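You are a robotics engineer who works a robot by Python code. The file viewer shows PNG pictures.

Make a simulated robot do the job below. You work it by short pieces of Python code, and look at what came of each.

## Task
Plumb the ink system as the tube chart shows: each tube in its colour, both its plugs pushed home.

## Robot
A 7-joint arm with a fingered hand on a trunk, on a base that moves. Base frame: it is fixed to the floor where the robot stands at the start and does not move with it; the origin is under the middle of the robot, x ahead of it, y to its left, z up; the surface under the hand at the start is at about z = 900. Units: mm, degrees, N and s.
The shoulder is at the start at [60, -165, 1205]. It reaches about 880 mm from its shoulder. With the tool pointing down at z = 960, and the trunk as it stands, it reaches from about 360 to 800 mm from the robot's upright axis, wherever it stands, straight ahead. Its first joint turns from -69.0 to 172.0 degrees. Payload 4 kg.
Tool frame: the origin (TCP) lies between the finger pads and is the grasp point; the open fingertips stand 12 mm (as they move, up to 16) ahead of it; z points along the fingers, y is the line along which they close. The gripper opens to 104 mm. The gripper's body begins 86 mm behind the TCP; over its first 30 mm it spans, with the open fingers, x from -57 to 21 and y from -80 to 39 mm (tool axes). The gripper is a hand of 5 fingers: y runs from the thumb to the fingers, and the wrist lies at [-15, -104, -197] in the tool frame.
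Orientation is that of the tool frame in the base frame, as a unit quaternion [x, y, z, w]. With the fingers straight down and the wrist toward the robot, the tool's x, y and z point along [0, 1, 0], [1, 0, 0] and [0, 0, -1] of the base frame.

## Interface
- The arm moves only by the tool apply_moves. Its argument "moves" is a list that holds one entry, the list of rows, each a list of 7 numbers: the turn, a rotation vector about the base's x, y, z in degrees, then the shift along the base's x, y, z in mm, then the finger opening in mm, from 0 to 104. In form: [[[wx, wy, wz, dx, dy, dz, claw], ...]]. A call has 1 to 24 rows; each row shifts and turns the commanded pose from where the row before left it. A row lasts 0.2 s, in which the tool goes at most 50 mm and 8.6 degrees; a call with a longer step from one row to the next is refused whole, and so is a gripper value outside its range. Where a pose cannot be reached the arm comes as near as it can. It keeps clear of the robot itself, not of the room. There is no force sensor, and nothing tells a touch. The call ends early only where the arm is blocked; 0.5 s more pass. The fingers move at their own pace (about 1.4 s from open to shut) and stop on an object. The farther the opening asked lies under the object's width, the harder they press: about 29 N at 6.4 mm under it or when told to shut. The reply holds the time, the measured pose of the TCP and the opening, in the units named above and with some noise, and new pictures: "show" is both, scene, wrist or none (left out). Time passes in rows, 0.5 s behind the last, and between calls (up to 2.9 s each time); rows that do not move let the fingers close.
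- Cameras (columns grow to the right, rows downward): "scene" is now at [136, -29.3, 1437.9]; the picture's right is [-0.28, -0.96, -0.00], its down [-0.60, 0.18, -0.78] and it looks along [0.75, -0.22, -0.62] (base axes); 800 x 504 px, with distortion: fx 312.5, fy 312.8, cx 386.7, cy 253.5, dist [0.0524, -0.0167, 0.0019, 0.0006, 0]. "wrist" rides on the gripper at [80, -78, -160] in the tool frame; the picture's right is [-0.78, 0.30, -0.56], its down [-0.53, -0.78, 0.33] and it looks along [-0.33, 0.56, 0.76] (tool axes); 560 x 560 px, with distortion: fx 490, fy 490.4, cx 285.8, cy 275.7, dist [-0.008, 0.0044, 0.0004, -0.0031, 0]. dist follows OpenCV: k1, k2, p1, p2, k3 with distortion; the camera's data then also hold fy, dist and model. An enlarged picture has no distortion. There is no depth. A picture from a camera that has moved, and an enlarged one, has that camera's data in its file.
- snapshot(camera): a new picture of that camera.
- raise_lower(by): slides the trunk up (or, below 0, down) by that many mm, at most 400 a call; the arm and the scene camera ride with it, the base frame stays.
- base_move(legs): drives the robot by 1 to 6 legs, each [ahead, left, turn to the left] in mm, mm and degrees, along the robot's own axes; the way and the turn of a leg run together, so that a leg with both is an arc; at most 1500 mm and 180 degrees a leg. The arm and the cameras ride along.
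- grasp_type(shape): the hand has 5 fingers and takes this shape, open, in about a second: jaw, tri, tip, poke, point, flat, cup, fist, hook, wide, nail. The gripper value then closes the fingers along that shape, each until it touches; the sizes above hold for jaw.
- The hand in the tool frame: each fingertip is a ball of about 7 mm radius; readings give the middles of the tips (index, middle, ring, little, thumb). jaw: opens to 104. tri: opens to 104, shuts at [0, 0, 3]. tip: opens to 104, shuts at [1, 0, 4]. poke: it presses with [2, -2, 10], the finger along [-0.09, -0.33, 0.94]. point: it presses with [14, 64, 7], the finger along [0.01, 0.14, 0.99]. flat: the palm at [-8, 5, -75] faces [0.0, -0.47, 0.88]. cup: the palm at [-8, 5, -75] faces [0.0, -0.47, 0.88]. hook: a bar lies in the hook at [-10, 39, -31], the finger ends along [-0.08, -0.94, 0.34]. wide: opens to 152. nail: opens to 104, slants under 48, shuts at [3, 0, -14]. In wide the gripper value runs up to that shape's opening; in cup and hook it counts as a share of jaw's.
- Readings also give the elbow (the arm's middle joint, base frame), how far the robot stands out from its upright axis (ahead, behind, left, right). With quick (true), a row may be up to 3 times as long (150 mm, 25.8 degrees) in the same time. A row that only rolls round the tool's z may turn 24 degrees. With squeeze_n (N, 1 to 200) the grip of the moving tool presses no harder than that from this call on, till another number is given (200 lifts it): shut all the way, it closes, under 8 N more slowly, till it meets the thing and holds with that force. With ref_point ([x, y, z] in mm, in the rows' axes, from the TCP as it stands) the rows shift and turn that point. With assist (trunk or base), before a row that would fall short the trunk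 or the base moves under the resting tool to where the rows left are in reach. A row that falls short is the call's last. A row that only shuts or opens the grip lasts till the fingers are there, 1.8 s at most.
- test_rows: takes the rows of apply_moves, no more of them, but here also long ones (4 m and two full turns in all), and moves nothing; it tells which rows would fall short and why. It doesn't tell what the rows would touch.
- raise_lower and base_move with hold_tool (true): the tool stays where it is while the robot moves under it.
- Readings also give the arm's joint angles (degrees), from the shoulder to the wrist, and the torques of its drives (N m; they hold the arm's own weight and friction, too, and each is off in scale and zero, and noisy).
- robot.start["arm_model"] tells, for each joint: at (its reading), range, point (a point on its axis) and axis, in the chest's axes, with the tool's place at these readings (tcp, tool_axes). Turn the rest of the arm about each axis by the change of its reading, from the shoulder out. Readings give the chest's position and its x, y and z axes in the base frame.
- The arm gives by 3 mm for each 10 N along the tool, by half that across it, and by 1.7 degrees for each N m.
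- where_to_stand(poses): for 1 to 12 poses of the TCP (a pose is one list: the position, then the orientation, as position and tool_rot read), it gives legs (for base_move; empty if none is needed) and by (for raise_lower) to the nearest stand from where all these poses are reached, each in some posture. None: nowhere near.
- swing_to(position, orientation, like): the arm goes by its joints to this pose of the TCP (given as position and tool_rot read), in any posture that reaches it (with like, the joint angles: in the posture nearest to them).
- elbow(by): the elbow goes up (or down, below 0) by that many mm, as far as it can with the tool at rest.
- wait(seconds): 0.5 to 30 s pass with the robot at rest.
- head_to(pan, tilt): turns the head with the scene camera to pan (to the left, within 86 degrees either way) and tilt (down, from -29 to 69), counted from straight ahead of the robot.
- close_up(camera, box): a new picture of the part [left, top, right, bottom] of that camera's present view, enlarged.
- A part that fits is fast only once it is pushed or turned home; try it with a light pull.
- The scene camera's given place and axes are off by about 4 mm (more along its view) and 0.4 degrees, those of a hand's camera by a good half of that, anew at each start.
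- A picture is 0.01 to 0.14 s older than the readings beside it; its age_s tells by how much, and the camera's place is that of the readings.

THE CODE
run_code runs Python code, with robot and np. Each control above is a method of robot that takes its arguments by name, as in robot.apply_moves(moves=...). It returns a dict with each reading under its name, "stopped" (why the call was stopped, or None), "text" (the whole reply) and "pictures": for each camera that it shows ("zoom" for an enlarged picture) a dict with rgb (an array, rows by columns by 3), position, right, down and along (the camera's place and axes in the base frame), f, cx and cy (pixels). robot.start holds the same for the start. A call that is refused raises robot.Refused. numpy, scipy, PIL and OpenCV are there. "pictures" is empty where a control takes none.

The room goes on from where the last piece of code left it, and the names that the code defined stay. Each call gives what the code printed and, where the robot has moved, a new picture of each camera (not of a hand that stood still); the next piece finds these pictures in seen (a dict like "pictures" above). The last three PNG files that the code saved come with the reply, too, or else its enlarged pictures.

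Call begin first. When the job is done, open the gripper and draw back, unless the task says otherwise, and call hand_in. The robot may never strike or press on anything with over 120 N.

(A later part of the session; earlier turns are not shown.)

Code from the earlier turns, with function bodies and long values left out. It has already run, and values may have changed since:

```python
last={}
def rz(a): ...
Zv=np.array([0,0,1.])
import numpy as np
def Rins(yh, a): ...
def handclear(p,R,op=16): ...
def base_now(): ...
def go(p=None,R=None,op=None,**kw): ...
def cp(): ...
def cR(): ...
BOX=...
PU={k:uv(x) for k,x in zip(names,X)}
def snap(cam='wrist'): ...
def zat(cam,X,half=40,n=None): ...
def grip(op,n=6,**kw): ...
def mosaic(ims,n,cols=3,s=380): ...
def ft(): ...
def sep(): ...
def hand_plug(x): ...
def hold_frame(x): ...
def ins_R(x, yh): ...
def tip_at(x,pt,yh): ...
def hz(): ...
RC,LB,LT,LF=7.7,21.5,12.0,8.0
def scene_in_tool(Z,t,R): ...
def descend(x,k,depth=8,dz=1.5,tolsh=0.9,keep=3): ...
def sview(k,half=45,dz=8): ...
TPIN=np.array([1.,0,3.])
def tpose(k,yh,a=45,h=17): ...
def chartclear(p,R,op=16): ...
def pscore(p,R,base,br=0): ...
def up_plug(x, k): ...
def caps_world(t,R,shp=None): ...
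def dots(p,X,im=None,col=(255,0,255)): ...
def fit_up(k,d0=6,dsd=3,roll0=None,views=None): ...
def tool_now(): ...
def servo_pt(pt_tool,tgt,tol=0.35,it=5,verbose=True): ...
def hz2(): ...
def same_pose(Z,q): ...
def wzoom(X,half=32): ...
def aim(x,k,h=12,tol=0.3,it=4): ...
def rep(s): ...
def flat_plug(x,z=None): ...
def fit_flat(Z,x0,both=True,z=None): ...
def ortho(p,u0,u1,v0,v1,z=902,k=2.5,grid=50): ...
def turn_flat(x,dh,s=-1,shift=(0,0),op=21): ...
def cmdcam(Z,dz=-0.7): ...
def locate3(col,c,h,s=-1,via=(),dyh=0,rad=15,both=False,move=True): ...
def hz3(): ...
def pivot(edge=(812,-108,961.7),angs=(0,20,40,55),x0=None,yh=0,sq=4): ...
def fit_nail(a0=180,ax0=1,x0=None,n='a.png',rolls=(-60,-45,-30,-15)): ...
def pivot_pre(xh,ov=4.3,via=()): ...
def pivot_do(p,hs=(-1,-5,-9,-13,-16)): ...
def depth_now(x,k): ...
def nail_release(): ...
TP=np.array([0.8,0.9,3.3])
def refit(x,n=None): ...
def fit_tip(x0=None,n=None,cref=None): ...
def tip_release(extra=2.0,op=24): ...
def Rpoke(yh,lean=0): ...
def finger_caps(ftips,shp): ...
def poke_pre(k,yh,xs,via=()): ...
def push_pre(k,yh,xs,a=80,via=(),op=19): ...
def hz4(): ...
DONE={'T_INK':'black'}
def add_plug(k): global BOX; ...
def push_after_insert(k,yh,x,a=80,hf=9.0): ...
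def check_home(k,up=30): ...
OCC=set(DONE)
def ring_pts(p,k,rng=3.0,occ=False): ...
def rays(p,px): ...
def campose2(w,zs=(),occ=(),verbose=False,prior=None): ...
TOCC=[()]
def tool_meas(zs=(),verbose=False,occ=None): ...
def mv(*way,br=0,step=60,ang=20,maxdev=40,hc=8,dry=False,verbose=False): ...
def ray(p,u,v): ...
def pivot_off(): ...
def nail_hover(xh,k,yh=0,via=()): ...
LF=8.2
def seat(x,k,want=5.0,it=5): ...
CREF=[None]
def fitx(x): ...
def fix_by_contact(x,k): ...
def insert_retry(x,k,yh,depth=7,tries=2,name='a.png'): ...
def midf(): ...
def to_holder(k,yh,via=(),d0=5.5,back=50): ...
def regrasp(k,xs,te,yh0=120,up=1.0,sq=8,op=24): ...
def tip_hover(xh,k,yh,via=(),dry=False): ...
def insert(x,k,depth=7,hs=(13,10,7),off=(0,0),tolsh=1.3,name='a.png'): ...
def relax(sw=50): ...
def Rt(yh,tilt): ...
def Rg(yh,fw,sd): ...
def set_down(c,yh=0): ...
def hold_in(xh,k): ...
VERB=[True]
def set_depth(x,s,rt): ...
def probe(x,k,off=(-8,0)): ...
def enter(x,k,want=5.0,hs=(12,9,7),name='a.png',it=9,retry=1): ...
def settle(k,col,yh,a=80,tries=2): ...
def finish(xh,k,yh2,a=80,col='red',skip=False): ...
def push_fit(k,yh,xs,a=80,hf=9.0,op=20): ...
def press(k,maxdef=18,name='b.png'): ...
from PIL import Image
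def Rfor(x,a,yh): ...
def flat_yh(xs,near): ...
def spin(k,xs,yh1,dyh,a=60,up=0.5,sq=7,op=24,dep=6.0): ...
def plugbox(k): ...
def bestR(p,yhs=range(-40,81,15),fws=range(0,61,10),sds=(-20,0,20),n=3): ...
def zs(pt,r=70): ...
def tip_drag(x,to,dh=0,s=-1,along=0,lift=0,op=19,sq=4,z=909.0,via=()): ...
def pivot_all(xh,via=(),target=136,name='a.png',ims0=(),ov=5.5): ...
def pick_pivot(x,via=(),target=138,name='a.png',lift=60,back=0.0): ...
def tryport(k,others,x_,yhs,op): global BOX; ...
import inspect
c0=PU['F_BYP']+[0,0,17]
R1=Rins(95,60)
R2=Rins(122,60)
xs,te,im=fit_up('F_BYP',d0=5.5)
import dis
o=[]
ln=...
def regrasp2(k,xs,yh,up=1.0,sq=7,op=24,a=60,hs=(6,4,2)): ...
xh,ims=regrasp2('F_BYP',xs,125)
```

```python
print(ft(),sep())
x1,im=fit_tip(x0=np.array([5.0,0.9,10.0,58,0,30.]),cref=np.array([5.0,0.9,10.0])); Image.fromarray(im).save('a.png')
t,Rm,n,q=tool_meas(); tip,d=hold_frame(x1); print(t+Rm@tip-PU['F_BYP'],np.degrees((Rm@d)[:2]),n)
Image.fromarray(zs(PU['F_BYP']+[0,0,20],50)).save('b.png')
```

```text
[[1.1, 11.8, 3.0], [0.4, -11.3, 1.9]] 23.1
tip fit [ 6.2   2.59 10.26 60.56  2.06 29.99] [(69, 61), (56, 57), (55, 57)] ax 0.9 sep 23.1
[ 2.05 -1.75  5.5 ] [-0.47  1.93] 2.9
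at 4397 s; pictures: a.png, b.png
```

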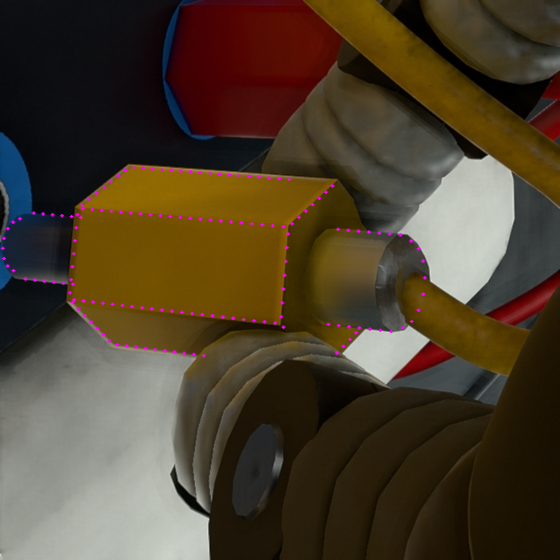

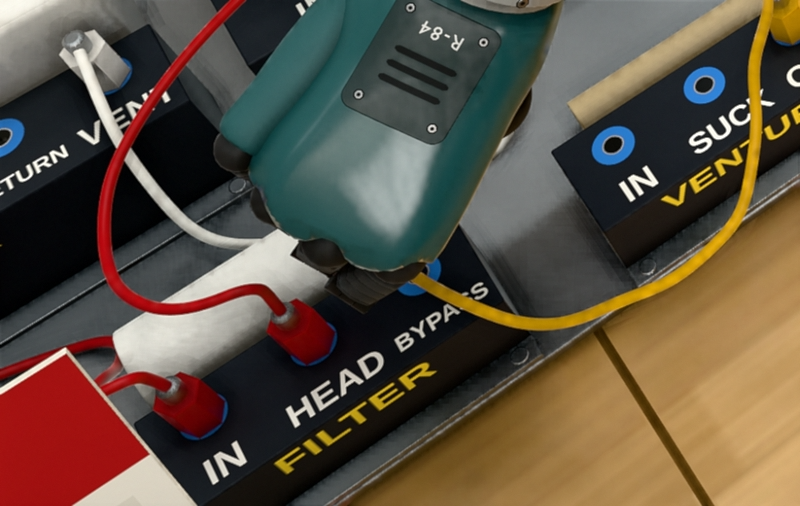

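```python
CREF[0]=np.array(x1[:3]); xh=x1
p,R=tip_at(xh,PU['F_BYP']+[0,0,8],125); go(p,R,step=2)
xh,ok=enter(xh,'F_BYP',want=4.3,hs=(8,7,6)); print(ok,sep())
```

```text
bias [-0.34 -2.25 -0.24] sd [0.28 0.08 0.24] n 2.6 tilt [0.2  0.11]
  h 4 [0.13 0.47 2.53] 2.4
tip fit [ 6.06  2.55  9.79 59.78  1.74 29.23] [(75, 60), (74, 60), (70, 61)] ax -0.5 sep 23.1
  tip [ 0.07  0.16 -0.7 ] depth 0.6 tilt [-0.3 -0.6] slip 0.5 defl 0.7 2.0
tip fit [ 5.81  2.43  9.5  59.5   1.75 26.05] [(68, 59), (68, 59), (66, 60)] ax -0.9 sep 22.3
  tip [ 0.22  0.23 -1.86] depth 1.7 tilt [-0.5 -0.7] slip 0.9 defl 0.6 2.0
tip fit [ 5.54  2.38  9.04 60.86  2.73 27.38] [(64, 61), (64, 61), (64, 61)] ax -1.4 sep 22.3
  tip [ 0.31  0.55 -2.51] depth 2.2 tilt [0.  0.9] slip 1.4 defl 0.8 1.9
tip fit [ 5.4   2.33  9.   58.25  1.41 24.53] [(62, 58), (61, 60), (52, 62)] ax -1.5 sep 22.3
  tip [-0.    0.1  -3.63] depth 3.5 tilt [-1.3 -1.6] slip 1.5 defl 0.9 1.7
tip fit [ 5.39  2.33  8.91 59.42  1.64 27.03] [(63, 59), (62, 59), (62, 59)] ax -1.6 sep 22.3
  tip [ 0.11  0.06 -5.11] depth 5.0 tilt [-0.4 -0.7] slip 1.6 defl 0.8 1.9
True 22.3
at 4403 s; pictures: scene, wrist, a.png
```

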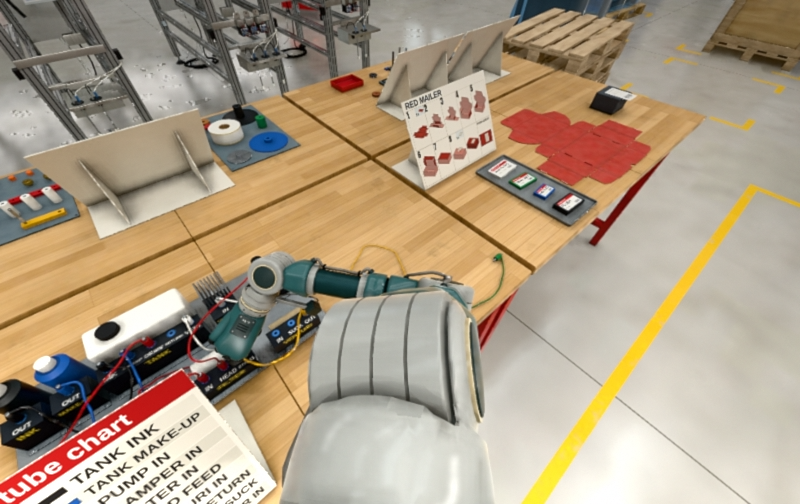

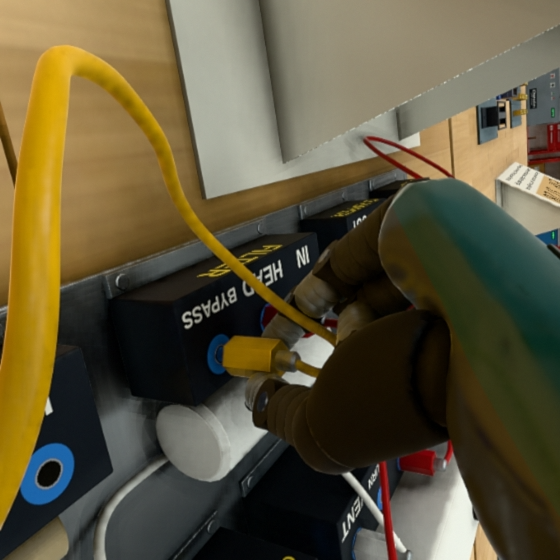

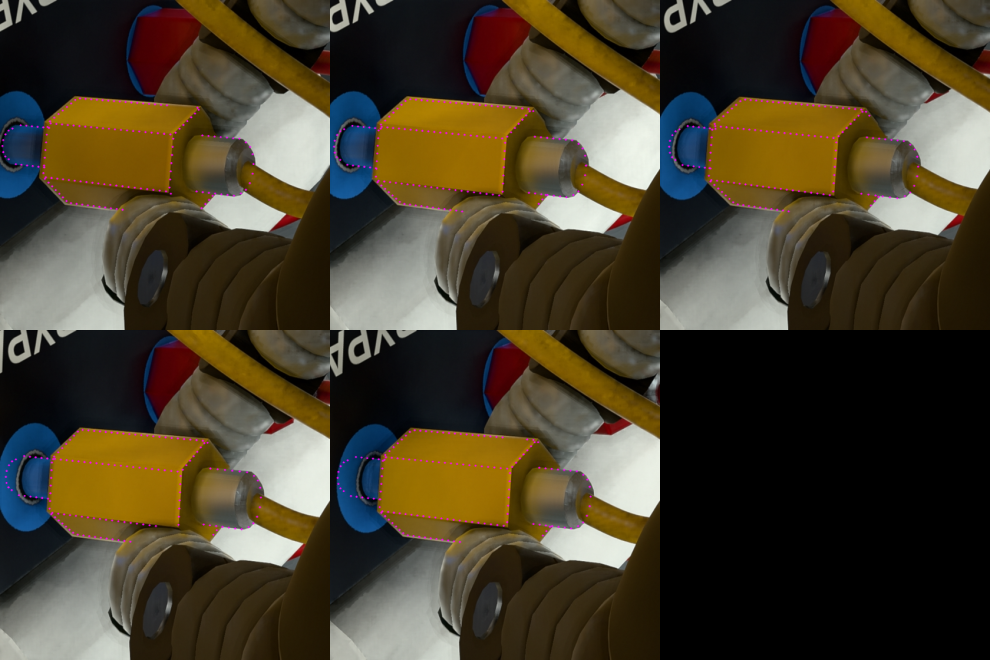

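```python
grip(19,5); go(cp()+[0,0,-5.5],step=2); grip(0,8,squeeze_n=5); grip(0,4,squeeze_n=9); print(sep())
x0=np.array([3.0,2.0,5.0,60,0,30.]); CREF[0]=x0[:3].copy(); ims=[]
xh,im=fit_tip(x0=x0,cref=CREF[0]); ims.append(im); TOCC[0]=('F_BYP',)
for i in range(5):
    go(cp()+[0,0,2.5],step=1.3); CREF[0]=np.array(xh[:3]); xh,im=fit_tip(x0=xh,cref=CREF[0]); ims.append(im); t,Rm,n,q=tool_meas(); tip,d=hold_frame(xh); e=t+Rm@tip-PU['F_BYP']; print('   ',e,np.degrees((Rm@d)[:2]),n)
    if hand_plug(xh)[0]@hand_plug(xh)[1]>9.5: print('slip'); break
mosaic(ims,'a.png',s=330)
```

```text
23.200000000000003
tip fit [ 1.57  0.78  3.15 59.4   5.9  31.43] [(57, 59), (43, 62), (42, 58)] ax -2.4 sep 23.2
tip fit [ 1.67  0.69  3.34 58.82  5.19 30.24] [(63, 59), (63, 59), (57, 60)] ax 0.2 sep 24.5
    [ 0.18 -0.2  -4.89] [-3.12  1.67] 1.6
tip fit [ 1.56  0.69  3.1  54.77  3.36 32.63] [(73, 55), (72, 55), (66, 58)] ax -0.3 sep 24.2
    [ 0.59 -2.34  0.26] [-5.36 -2.08] 1.9
tip fit [ 1.6   0.62  3.23 55.44  3.54 30.38] [(76, 55), (73, 55), (68, 53)] ax 0.1 sep 24.2
    [ 0.   -1.12  2.85] [-4.9  -1.54] 1.7
tip fit [ 1.51  0.54  2.97 56.4   3.7  30.79] [(72, 56), (72, 56), (71, 56)] ax -0.3 sep 24.2
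    [ 0.78 -0.67  4.6 ] [-4.2  -0.86] 1.7
tip fit [ 1.54  0.55  2.95 56.55  3.86 30.36] [(73, 57), (72, 55), (66, 55)] ax -0.0 sep 24.2
    [ 0.4 -1.7  7.9] [-4.24 -0.63] 1.9
at 4412 s; pictures: scene, wrist, a.png
```

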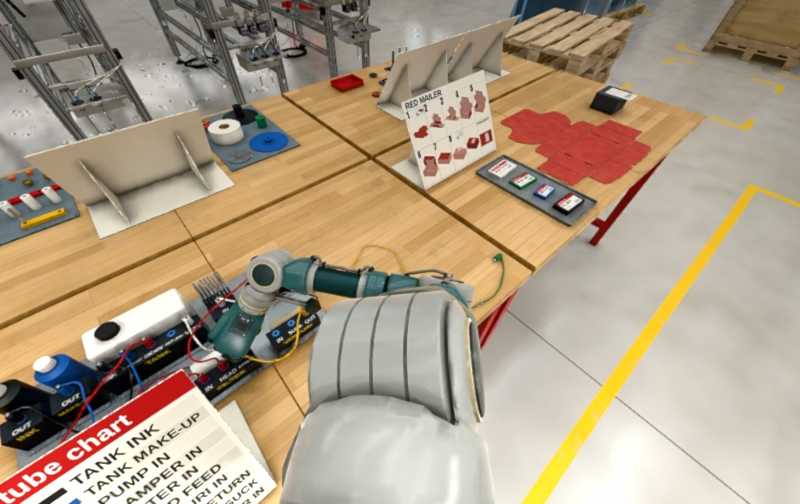

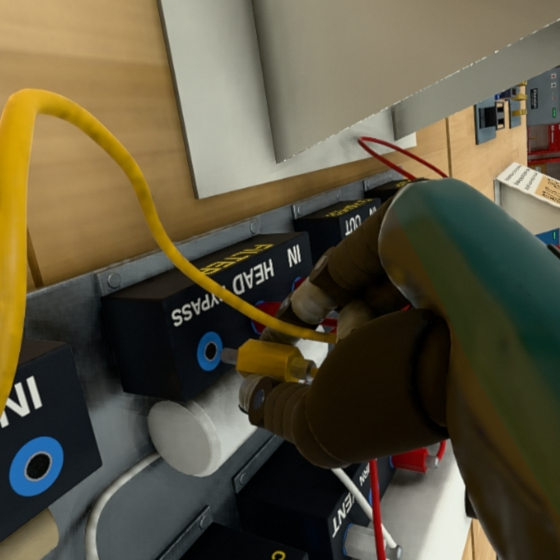

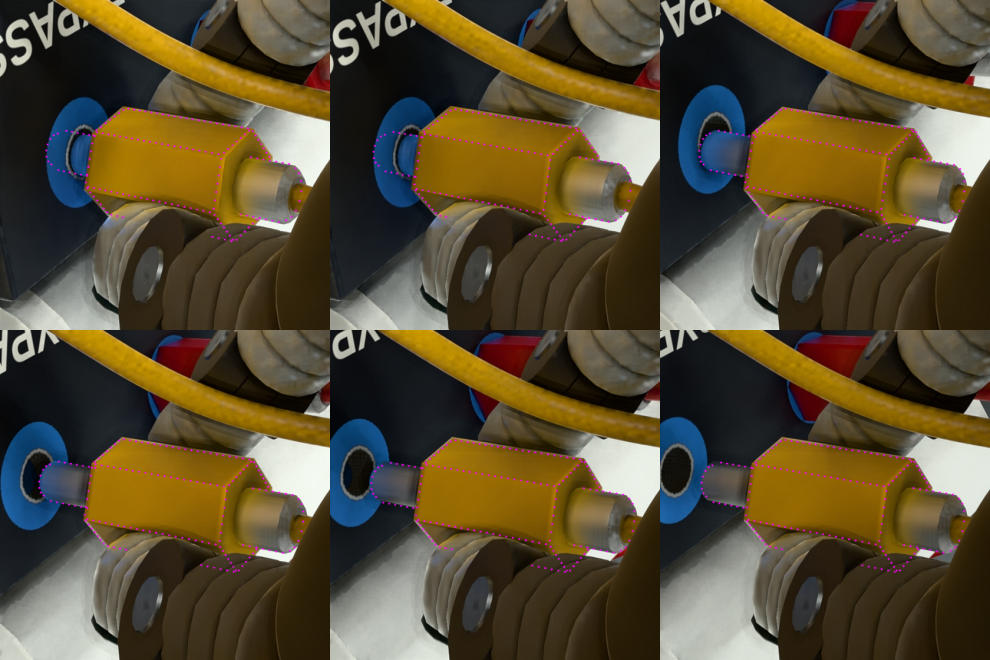

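```python
go(cp()+[0,0,15],step=5); TOCC[0]=()
print(PU['T_RET'],PU['T_VENT'],PU['T_DRAW'])
for yh in range(30,181,10):
    p,R=tip_at(xh,PU['T_RET']+[0,0,-5],yh); hc=handclear(p,R,10); hc2=handclear(p+[0,0,3],R,17)
    print(yh,round(pscore(p,R,base_now())),hc.min().round(1),hc.argmin(),hc2.min().round(1),hc2.argmin(),(p+R@[83,-83,-165]).round())
print(BOX.round())
```

```text
[817.76 161.88 961.69] [818.   121.81 961.69] [817.44 201.79 961.69]
30 25 -3.9 1 -7.0 1 [ 671.  262. 1080.]
40 23 -0.9 1 -3.6 1 [ 656.  235. 1080.]
50 23 2.1 11 0.2 1 [ 645.  206. 1080.]
60 26 2.6 2 2.4 0 [ 640.  176. 1080.]
70 30 4.4 2 2.5 1 [ 641.  144. 1080.]
80 30 4.8 1 2.7 1 [ 646.  114. 1080.]
90 30 3.5 5 2.0 5 [ 657.   85. 1080.]
100 30 1.5 5 0.1 5 [ 673.   58. 1080.]
110 30 1.2 5 -0.0 5 [ 693.   35. 1080.]
120 30 1.6 5 0.8 5 [ 717.   15. 1080.]
130 30 -1.4 5 -3.6 5 [ 744.   -0. 1080.]
140 30 -5.4 5 -8.1 5 [ 774.  -11. 1080.]
150 30 -9.1 5 -9.3 5 [ 804.  -16. 1080.]
160 23 -9.5 5 -9.3 5 [ 835.  -15. 1080.]
170 11 -9.5 5 -9.3 5 [ 866.  -10. 1080.]
180 -2 -9.5 5 -9.3 5 [ 895.    1. 1080.]
[[  400.  1160.  -700.  1400.   800.   900.]
 [  637.   915.  -139.   472.   900.   904.]
 [  792.   833.   105.   305.   900.   961.]
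 [  835.   906.   109.   294.   900.  1000.]
 [  854.   886.   231.   263.  1000.  1008.]
 [  790.   833.   322.   378.   900.   961.]
 [  790.   833.   397.   453.   900.   961.]
 [  833.   882.   325.   375.   900.  1005.]
 [  833.   882.   400.   450.   900.  1005.]
 [  845.   869.   338.   362.  1000.  1024.]
 [  845.   869.   412.   436.  1000.  1024.]
 [  792.   833.    21.    82.   900.   961.]
 [  833.   899.    21.    82.   900.   990.]
 [  792.   833.  -105.   -25.   900.   961.]
 [  838.   868.   -80.   -48.   900.  1004.]
 [  652.   693.   347.   427.   900.   940.]
 [  693.   732.   335.   435.   900.   942.]
 [  652.   693.   213.   293.   900.   940.]
 [  695.   742.   230.   278.   900.   946.]
 [  652.   693.    48.   169.   900.   938.]
 [  693.   725.    58.   160.   900.   938.]
 [  652.   693.  -112.     8.   900.   938.]
 [  693.   712.  -100.    -4.   900.   925.]
 [  790.  1030. -1200.  -715.   900.  1170.]
 [  400.   750. -1100.  -780.   900.   925.]
 [  780.  1060.  1100.  1600.   900.  1170.]
 [  490.   760.   900.  1200.   900.   960.]
 [  810.   824.   275.   289.   962.   984.]
 [  813.   821.   278.   286.   962.   994.]
 [  809.   823.   415.   429.   962.   984.]
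 [  812.   820.   418.   426.   962.   994.]
 [  673.   687.   264.   278.   938.   960.]
 [  676.   684.   267.   275.   938.   970.]
 [  673.   687.   359.   373.   938.   960.]
 [  676.   684.   362.   370.   938.   970.]
 [  810.   824.   235.   249.   962.   984.]
 [  813.   821.   238.   246.   962.   994.]
 [  809.   823.   340.   354.   962.   984.]
 [  812.   820.   343.   351.   962.   994.]
 [  810.   824.   195.   209.   962.   984.]
 [  813.   821.   198.   206.   962.   994.]
 [  672.   686.   399.   413.   938.   960.]
 [  675.   683.   402.   410.   938.   970.]
 [  673.   687.   224.   238.   938.   960.]
 [  676.   684.   227.   235.   938.   970.]
 [  674.   688.   139.   153.   938.   960.]
 [  677.   685.   142.   150.   938.   970.]
 [  811.   825.    42.    56.   962.   984.]
 [  814.   822.    45.    53.   962.   994.]
 [  811.   825.   115.   129.   962.   984.]
 [  814.   822.   118.   126.   962.   994.]
 [  812.   826.   -55.   -41.   962.   984.]
 [  815.   823.   -52.   -44.   962.   994.]
 [  674.   688.    99.   113.   938.   960.]
 [  677.   685.   102.   110.   938.   970.]
 [  676.   690.  -100.   -86.   938.   960.]
 [  679.   687.   -97.   -89.   938.   970.]]
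at 4413 s; pictures: scene, wrist
```

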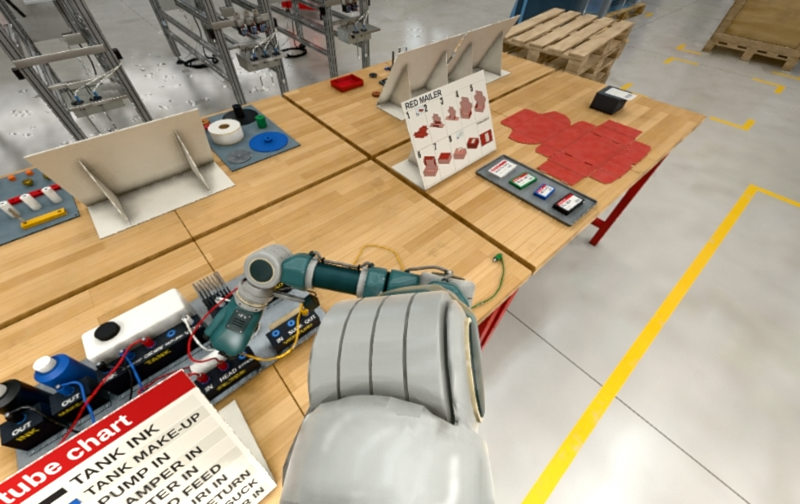

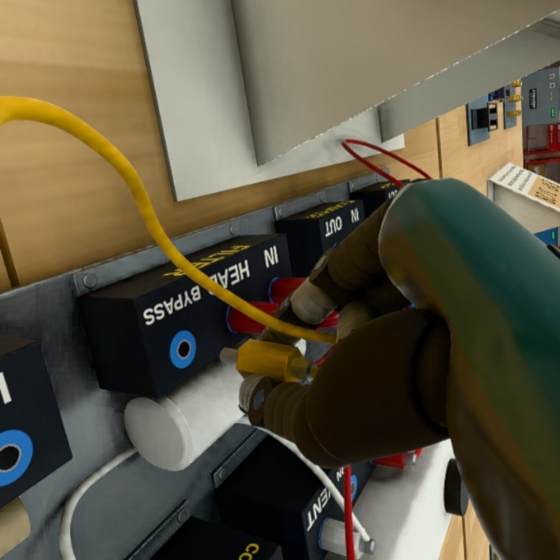

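```python
mv(([690,70,1030.],ins_R(xh,120)),([750,110,1038.],ins_R(xh,100)),([785,138,1032.],ins_R(xh,88)))
xh,im=fitx(xh); Image.fromarray(im).save('a.png'); Image.fromarray(zs([740,30,970],150)).save('b.png'); print(sep())
```

```text
plan n 4 cost 24 dev 2 clear 26 minjm 31 qend [  3.  28.  11. 105.  35. -66. -60.]
tip fit [ 1.45  0.48  2.96 53.95  2.77 29.85] [(78, 54), (78, 55), (77, 54)] ax -0.0 sep 24.2
24.200000000000003
at 4417 s; pictures: scene, wrist, a.png, b.png
```

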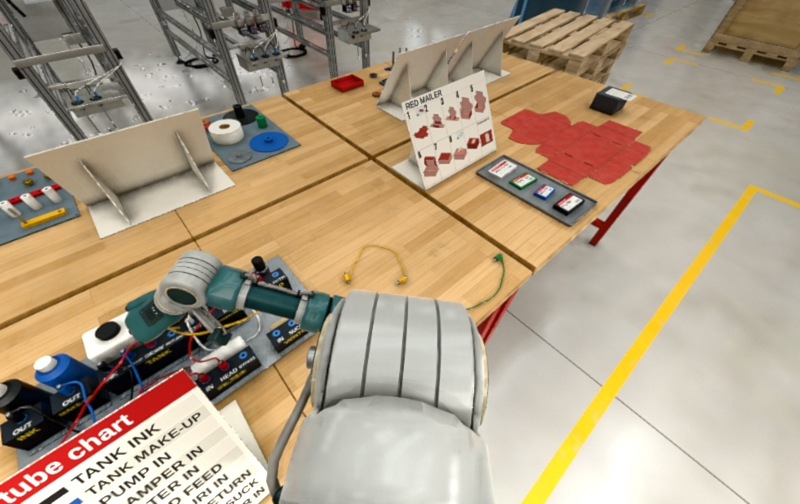

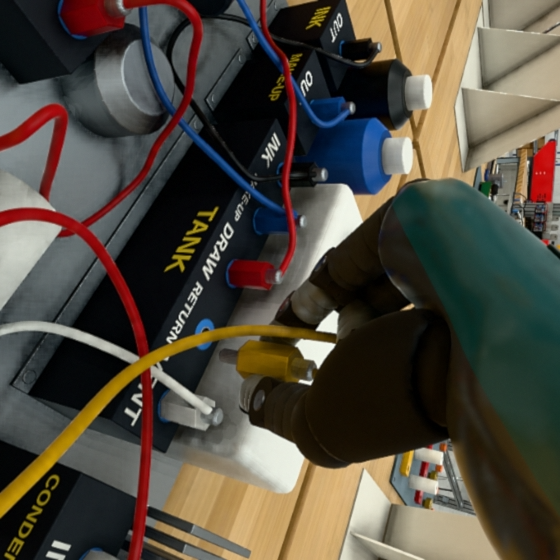

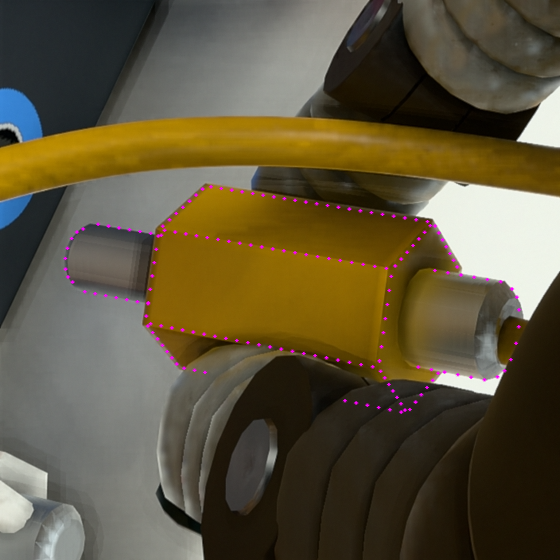

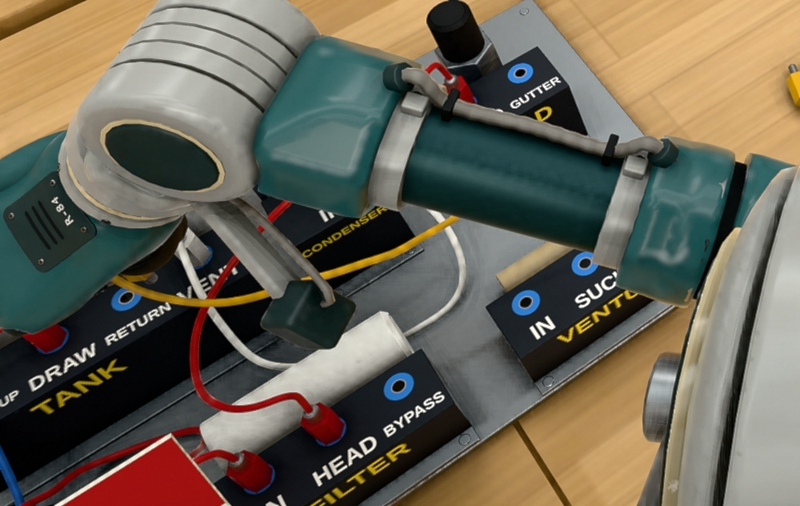

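```python
ims=[]
for pt in ([797,148,1000],[808,156,992],[817,161.5,984]):
    p,R=tip_at(xh,pt,85); go(p,R,step=5); xh,im=fitx(xh); ims.append(snap()['rgb'])
    if abs(xh[3]-55)>10: break
mosaic(ims,'a.png',s=450); Image.fromarray(zs([740,30,970],150)).save('b.png'); print(sep())
```

```text
tip fit [ 1.36  0.44  2.76 53.87  2.66 30.05] [(62, 54), (62, 54), (60, 57)] ax -0.3 sep 24.2
tip fit [ 1.41  0.5   2.92 53.6   2.22 29.22] [(60, 54), (59, 53), (54, 55)] ax -0.1 sep 24.2
tip fit [ 1.5   0.44  2.98 54.76  2.45 29.93] [(64, 55), (64, 54), (64, 55)] ax -0.0 sep 24.2
24.200000000000003
at 4424 s; pictures: scene, wrist, a.png, b.png
```

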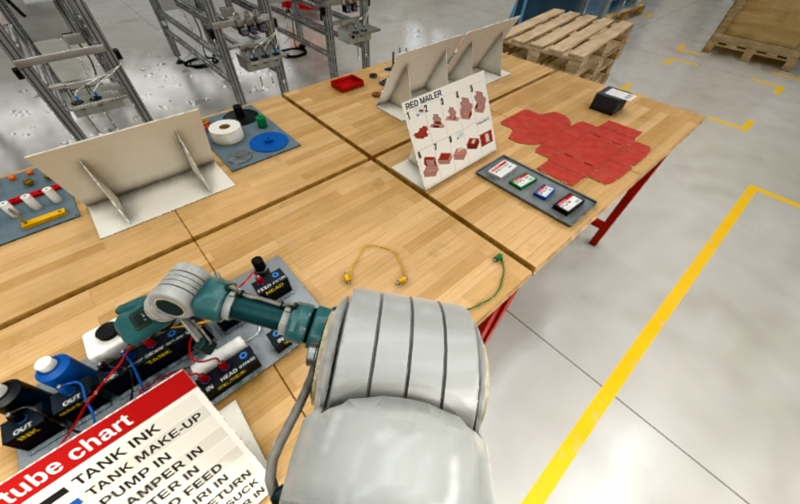

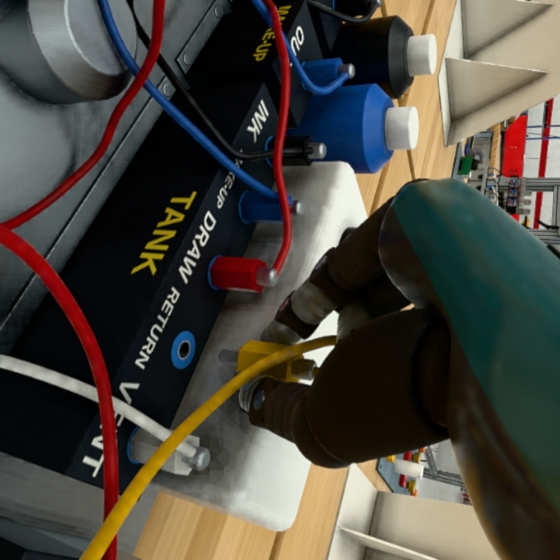

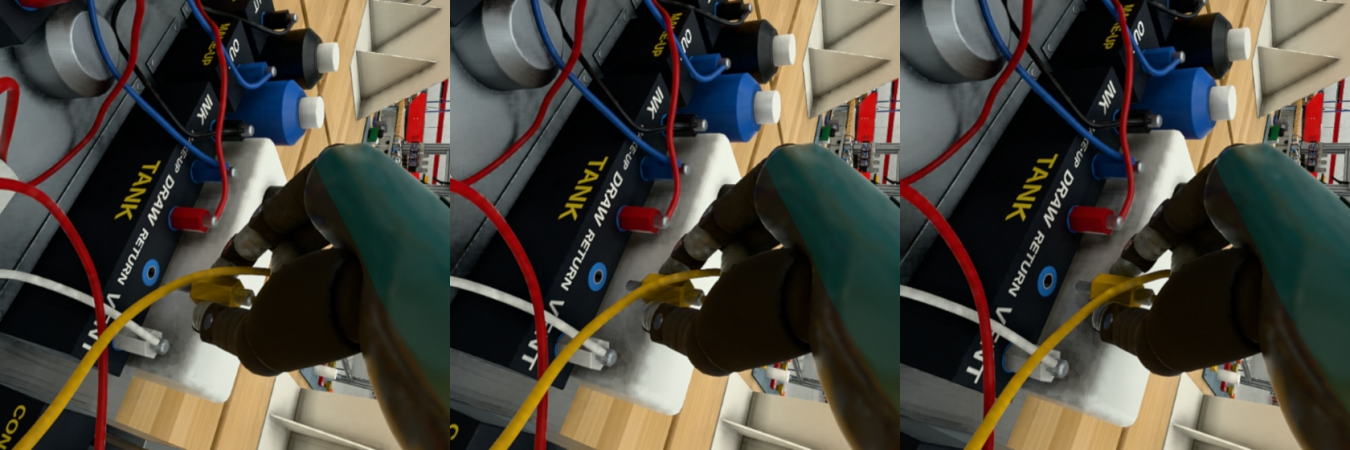

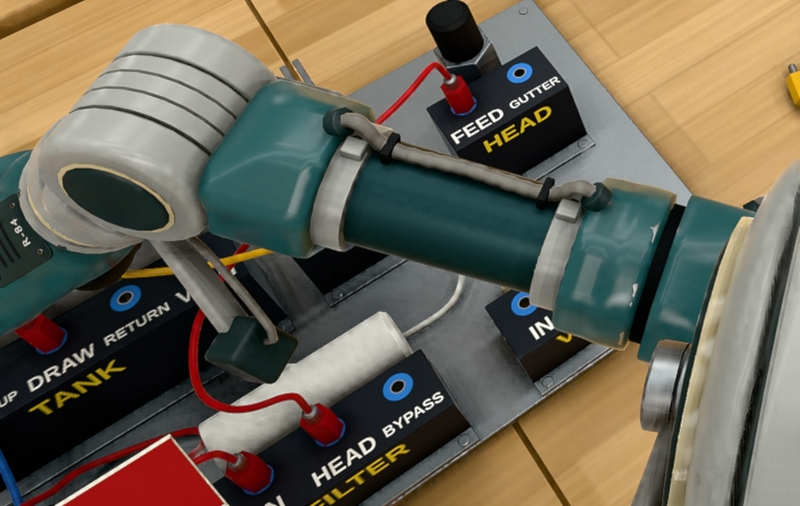

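```python
p,R=tip_at(xh,PU['T_RET']+[0,0,15],83); go(p,R,step=5); xh,im=fitx(xh); VERB[0]=False
xh,ok=enter(xh,'T_RET',want=4.5); print(ok,sep())
```

```text
tip fit [ 1.52  0.53  2.93 54.08  1.23 25.04] [(65, 54), (63, 55), (63, 55)] ax -0.0 sep 24.2
 bias [-0.63  0.2  -2.57] sd [0.43 0.53 0.1 ] n 3.3 tilt [-1.12 -0.99]
  h 4 [-1.11  0.13  4.65] 2.6
  h 3 [-0.49 -0.19  3.68] 2.7
  tip [-1.3  -1.39 -0.73] depth 1.5 tilt [-4.1 -3. ] slip -0.1 defl 1.2 2.8
  tip [-1.45 -4.94  0.36] depth 0.8 tilt [-1.6 -6.9] slip 0.9 defl 1.5 2.9
  tip [-3.66 -5.3   0.61] depth 0.5 tilt [-7.7 -7.5] slip 0.9 defl 2.0 2.8
  tip [-2.27 -5.15  0.56] depth 0.6 tilt [-6.5 -7.7] slip 1.4 defl 2.0 3.0
  rim
 bias [-1.92 -0.37 -1.96] sd [0.35 0.39 0.66] n 2.9 tilt [-0.24  0.11]
  h 4 [ 0.52 -0.26  4.93] 2.6
  tip [ 0.91  0.51 -0.97] depth 0.7 tilt [ 1.7 -1.6] slip 0.8 defl 0.1 2.6
  tip [ 1.22  0.62 -1.91] depth 1.6 tilt [ 2.9 -1.1] slip 1.3 defl 0.0 2.3
  tip [ 0.8   0.49 -2.82] depth 2.6 tilt [ 0.6 -3.3] slip 1.4 defl 0.5 2.2
  tip [ 1.51  0.42 -3.06] depth 2.7 tilt [ 2.3 -4.8] slip 1.7 defl 1.4 2.2
  tip [ 1.07  0.04 -3.48] depth 3.2 tilt [ 0.3 -4.5] slip 2.0 defl 1.2 2.2
  tip [ 2.33  0.31 -3.29] depth 2.8 tilt [ 5.5 -0.5] slip 2.0 defl 1.8 2.2
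  tip [ 4.    1.02 -4.08] depth 3.4 tilt [6.8 1.9] slip 2.5 defl 0.9 1.8
  tip [ 3.99  1.03 -4.25] depth 3.5 tilt [4.3 1.2] slip 2.7 defl 1.2 1.9
  tip [ 4.56  1.14 -4.66] depth 3.9 tilt [4.6 1. ] slip 2.4 defl 1.6 1.7
False 17.5
at 4470 s; pictures: scene, wrist, a.png
```

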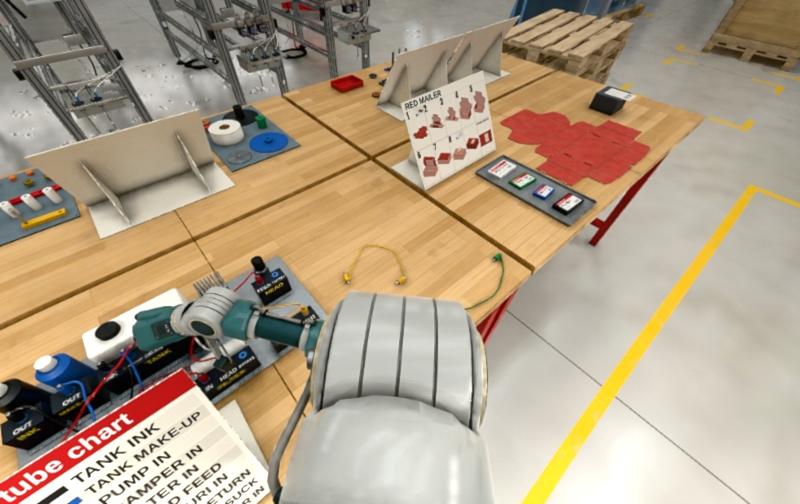

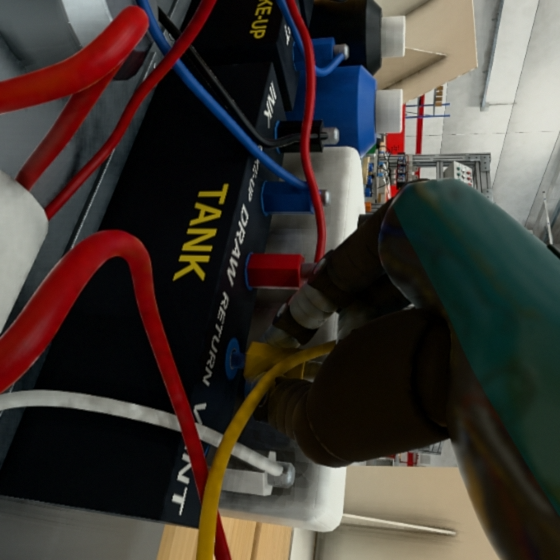

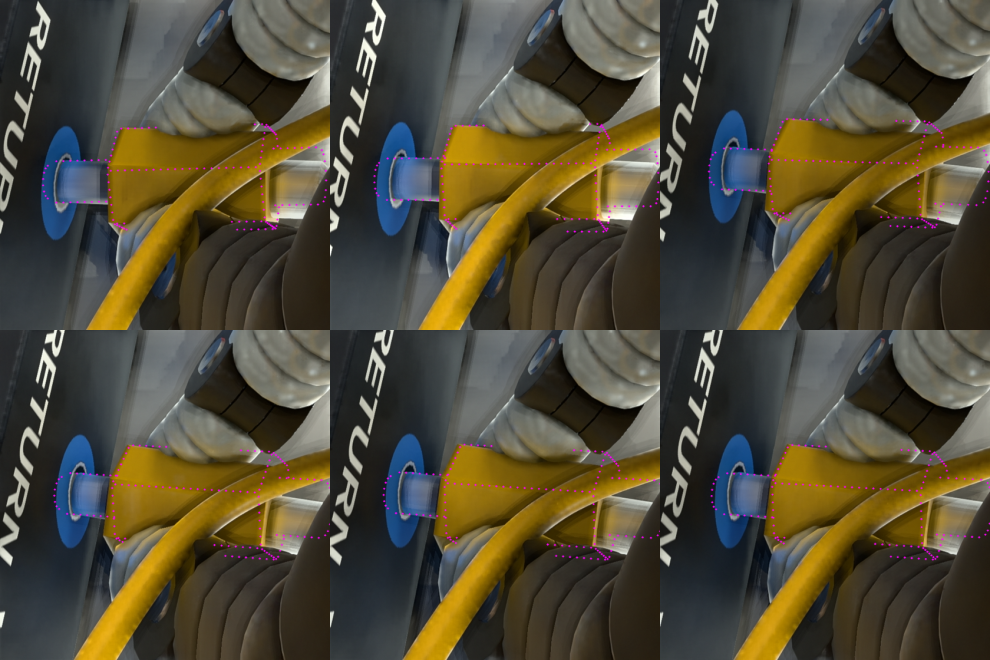

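```python
print(xh,ft(),cp(),cR().round(2), handclear(cp(),cR(),10).round())
Image.fromarray(zat('wrist',PU['T_RET']+[0,0,18],30)['rgb']).save('a.png')
xs,te,im=fit_up('T_RET',d0=4.5); Image.fromarray(im).save('b.png')
Image.fromarray(zs([760,120,980],90)).save('c.png')
```

```text
[-0.97  1.91  1.31 50.49 -5.96 15.69] [[1.0, 7.8, 3.7], [-0.8, -9.7, 2.5]] [823.63 160.53 979.6 ] [[-0.7   0.12  0.7 ]
 [ 0.18  0.98  0.  ]
 [-0.69  0.13 -0.71]] [ 2.  7.  9. 54.  4. -2. 21. 45. 19. 23. 33. 11. 24. 39. 60. 71. 60. 79.
 55. 27. 53.]
standing T_RET [ 0.23 -0.16  5.24 -3.83  3.28 57.84] [39, 38, 38, 35] rings 1.8 tool err [-4.47  0.57 -0.14]
at 4470 s; pictures: a.png, b.png, c.png
```

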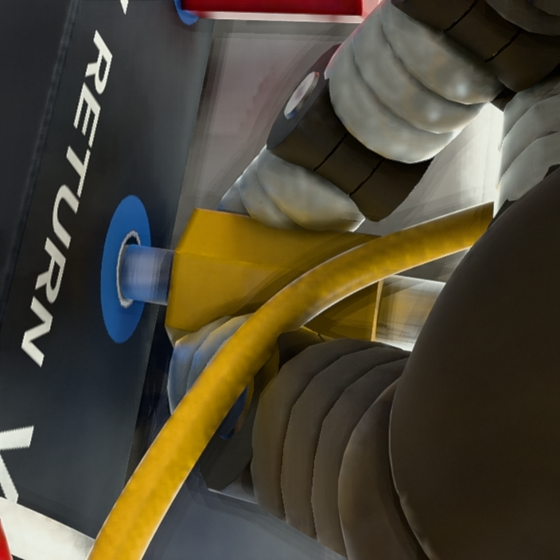

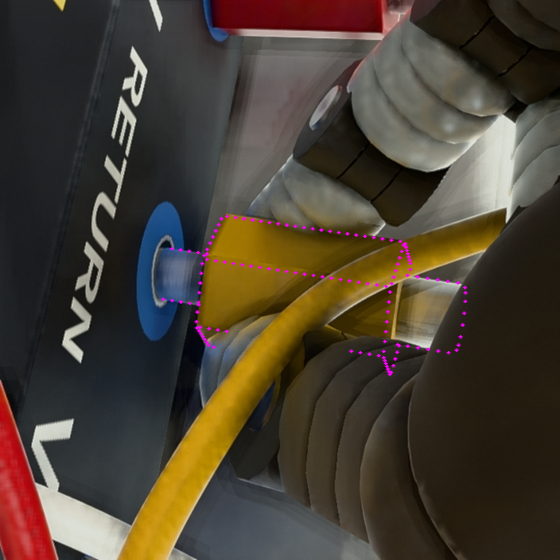

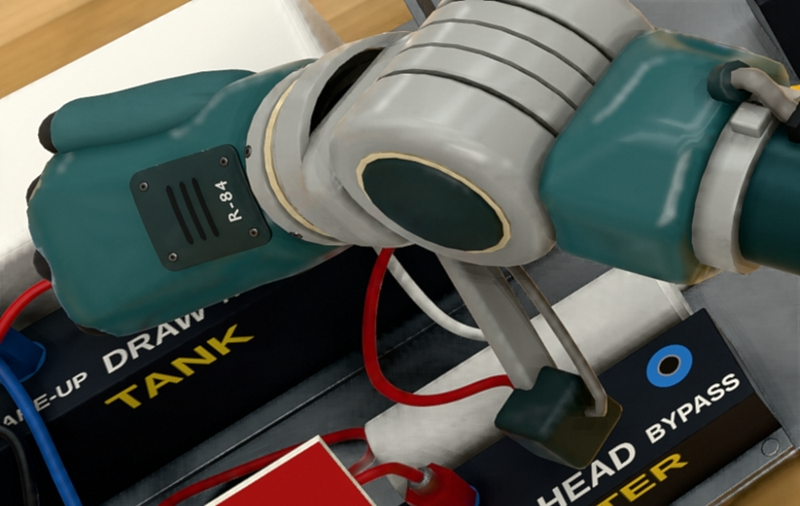

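```python
k='T_RET'; TOCC[0]=(k,)
go(cp()+[-2,0,1],step=1); grip(18,6); go(cp()+[-3,0,3],step=2); grip(21,3); ims=[snap()['rgb']]
R=Rins(88,60); go(PU[k]+[0,0,40]-R@TP,R,step=4); ims.append(snap()['rgb'])
R=Rins(95,80); go(PU[k]+[-4,0,62]-R@TP,R,step=5); ims.append(snap()['rgb']); mosaic(ims,'a.png',s=450)
for yh in range(60,150,10):
    R=Rins(yh,80); print(yh,[ (round(pscore(PU[k]+[0,0,h]-R@TP,R,base_now())),handclear(PU[k]+[0,0,h]-R@TP,R,op).min().round(1),handclear(PU[k]+[0,0,h]-R@TP,R,op).argmin()) for h,op in ((37,20),(29,6))])
xs,te,im=fit_up(k,d0=5.5); Image.fromarray(im).save('b.png')
```

```text
60 [(30, np.float64(2.4), np.int64(0)), (30, np.float64(4.8), np.int64(1))]
70 [(30, np.float64(5.0), np.int64(0)), (30, np.float64(7.4), np.int64(0))]
80 [(30, np.float64(7.7), np.int64(0)), (30, np.float64(8.9), np.int64(0))]
90 [(30, np.float64(9.2), np.int64(4)), (30, np.float64(9.2), np.int64(4))]
100 [(30, np.float64(6.1), np.int64(4)), (30, np.float64(7.3), np.int64(4))]
110 [(30, np.float64(3.1), np.int64(4)), (30, np.float64(4.9), np.int64(5))]
120 [(30, np.float64(0.3), np.int64(4)), (30, np.float64(2.0), np.int64(5))]
130 [(30, np.float64(-2.2), np.int64(4)), (30, np.float64(0.1), np.int64(5))]
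140 [(30, np.float64(-4.3), np.int64(4)), (29, np.float64(-0.6), np.int64(5))]
standing T_RET [ 0.04 -0.31  3.68 -2.68  3.89  1.09] [64, 63, 57, 55] rings 3.4 tool err [ 0.62 -0.16  0.25]
at 4478 s; pictures: scene, wrist, a.png, b.png
```

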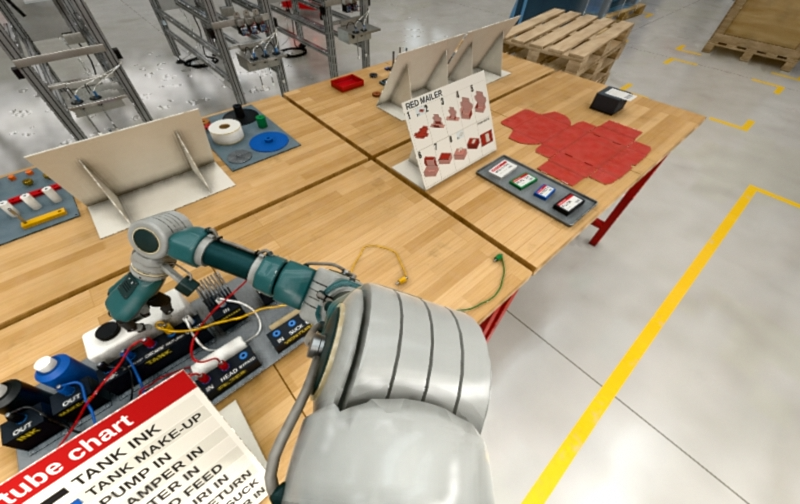

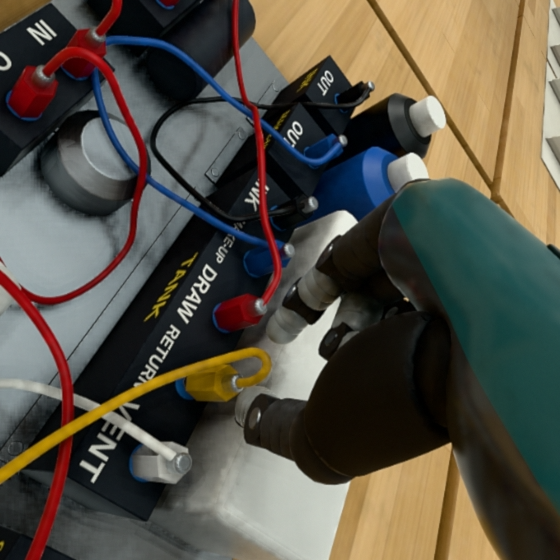

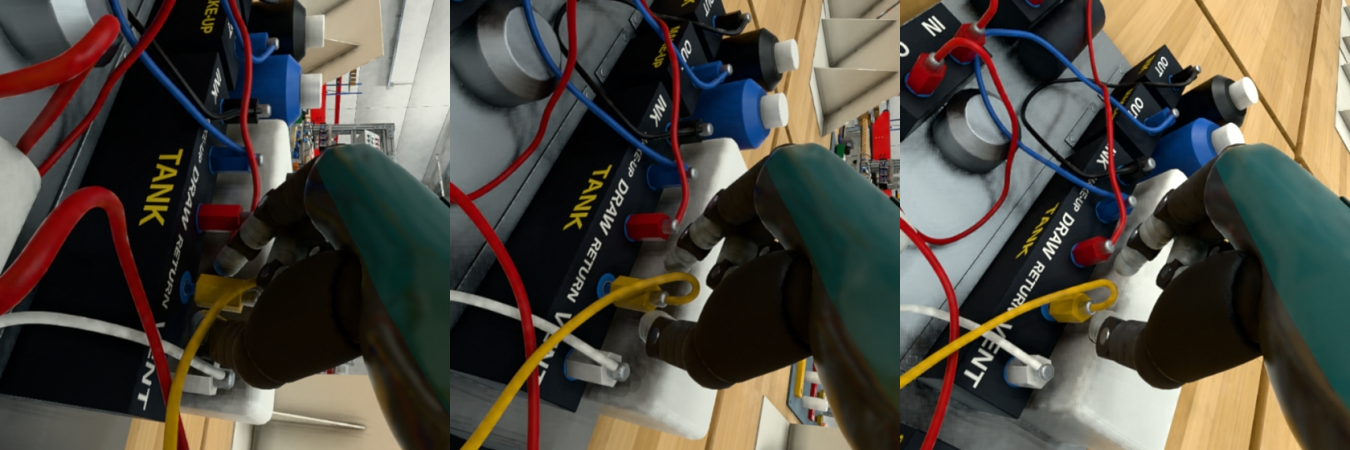

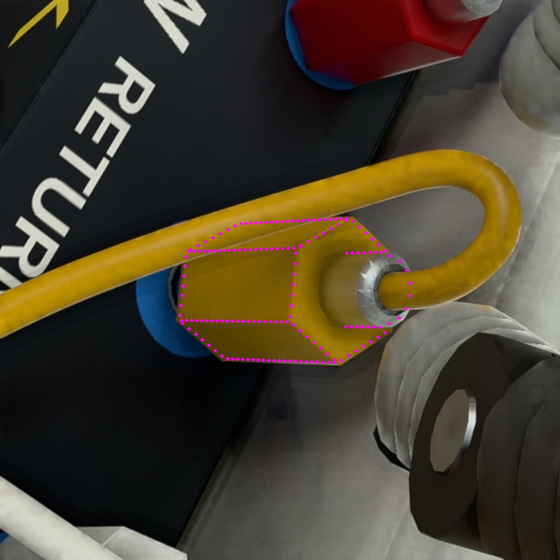

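```python
def push_fit2(k,yh,xs,a=80,hf=9.0,op=20,dsd=1.0):
    R=Rins(yh,a); TOCC[0]=(k,); c,d,n_=up_plug(xs,k); f=c-d*(LB/2+hf); f[:2]=0.75*f[:2]+0.25*PU[k][:2]; B=[]; grip(op,3)
    for h in (20,12,5):
        go(f+[0,0,h]-R@TP-(np.mean(B,0) if B else 0),R,step=7); t,Rm,n,q=tool_meas([zat('wrist',PU[k],25)])
        if n>=0.5: B.append(t+Rm@TP-(cp()+R@TP))
    b=np.mean(B,0) if B else np.array([0,0,-1.]); print(' bias',b,len(B)); go(f-R@TP-b,step=3); grip(14,4)
    for i in range(3):
        xs,te,im=fit_up(k,d0=xs[2],dsd=dsd,roll0=xs[5]); c,d,n_=up_plug(xs,k); f=c-d*(LB/2+hf); e=f-(cp()+te+R@TP); xd=rz(yh+90)@[1,0,0]; ex=e@xd; ey=e@(rz(yh)@[1,0,0]); print('  ferrule x %.1f y %.1f z %.1f'%(ex,ey,e[2]),xs.round(1))
        if abs(ex)<0.9: break
        go(cp()+xd*np.clip(0.7*ex,-3,3))
    Image.fromarray(im).save('a.png'); return xs
VERB[0]=True
xs=push_fit2('T_RET',95,xs)
```

```text
bias [-0.01 -0.92 -0.21] 3
standing T_RET [ 0.26  0.07  4.83 -3.91  6.07 -0.55] [51, 50, 50, 49] rings 3.2 tool err [-0.18 -1.33 -0.6 ]
  ferrule x -1.5 y -1.4 z -0.9 [ 0.3  0.1  4.8 -3.9  6.1 -0.5]
standing T_RET [ 0.31  0.01  4.99 -3.84  6.05  0.89] [50, 50, 50, 49] rings 3.3 tool err [ 0.34 -1.08 -1.65]
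  ferrule x 0.1 y -1.7 z -0.0 [ 0.3  0.   5.  -3.8  6.   0.9]
at 4486 s; pictures: scene, wrist, a.png
```

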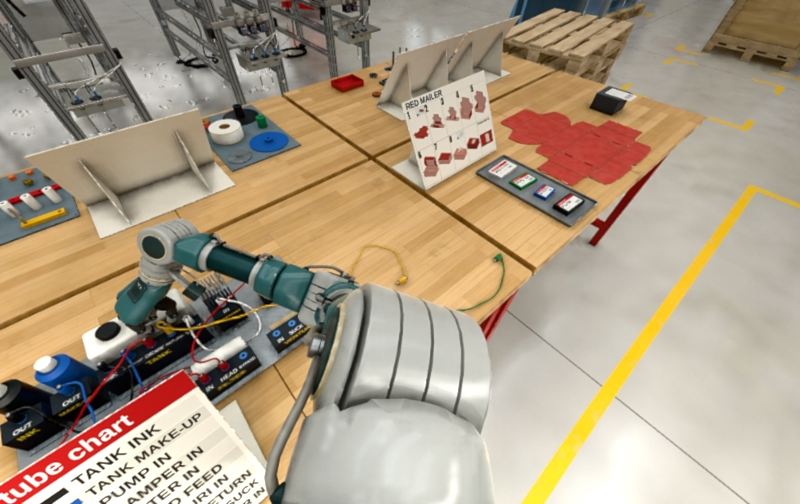

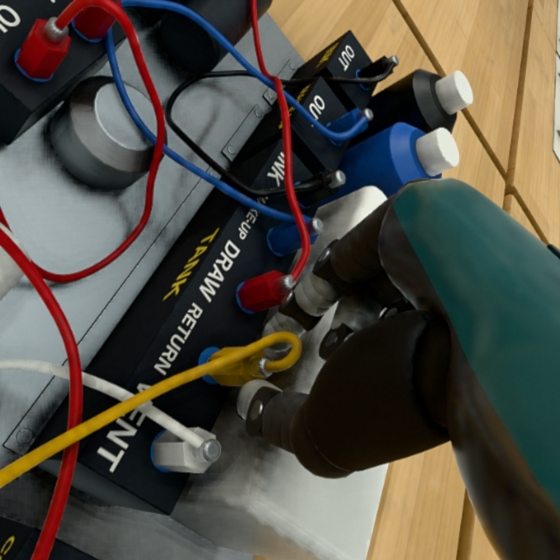

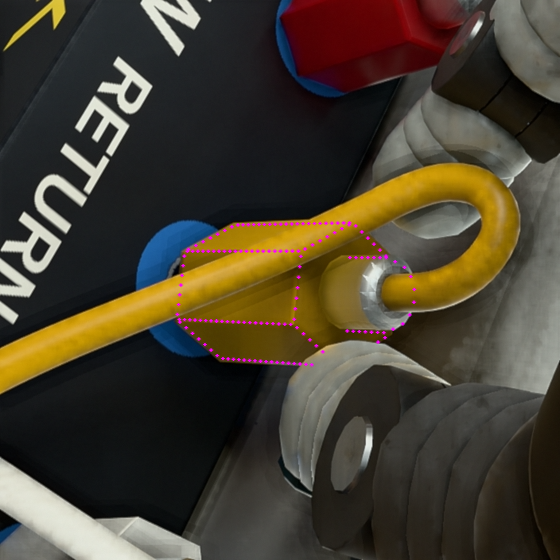

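```python
VERB[0]=False
home=press('T_RET'); print(home); xs,te,im=check_home('T_RET',up=22); Image.fromarray(im).save('c.png'); print(xs)
if home and xs[2]>9: DONE['T_RET']='yellow'; OCC.add('T_RET'); add_plug('T_RET'); print('DONE')
```

```text
press sep 17.3 0.0
   -3 [ 2.6 -1.5 16.3] 3.2 defl 1.9 F 4.2 17.4
   -5.5 [ 2.5 -0.8 15.1] 2.9 defl 3.2 F 5.2 17.4
   -8 [ 1.9  0.7 13.8] 3.0 defl 4.4 F 4.9 17.4
   -10 [ 1.1 -0.6 10.9] 3.1 defl 3.5 F 3.2 17.4
   -12 [ 0.  -0.2  9.8] 2.5 defl 4.4 F 3.8 17.4
   -14 [0.1 0.5 9.1] 2.5 defl 5.7 F 8.9 16.1
   -16 [0.1 0.6 8.9] 2.8 defl 7.5 F 9.6 16.1
   -18 [0.2 0.9 8.6] 2.3 defl 9.1 F 12.3 17.2
   -20 [0.3 1.1 8.3] 2.6 defl 10.9 F 16.1 17.4
True
standing T_RET [-0.18 -0.17 10.3  -0.01  1.13 47.35] [55, 54, 53, 53] rings 2.7 tool err [ 0.78 -1.57 -0.14]
[-0.18 -0.17 10.3  -0.01  1.13 47.35]
DONE
at 4499 s; pictures: scene, wrist, b.png, c.png
```

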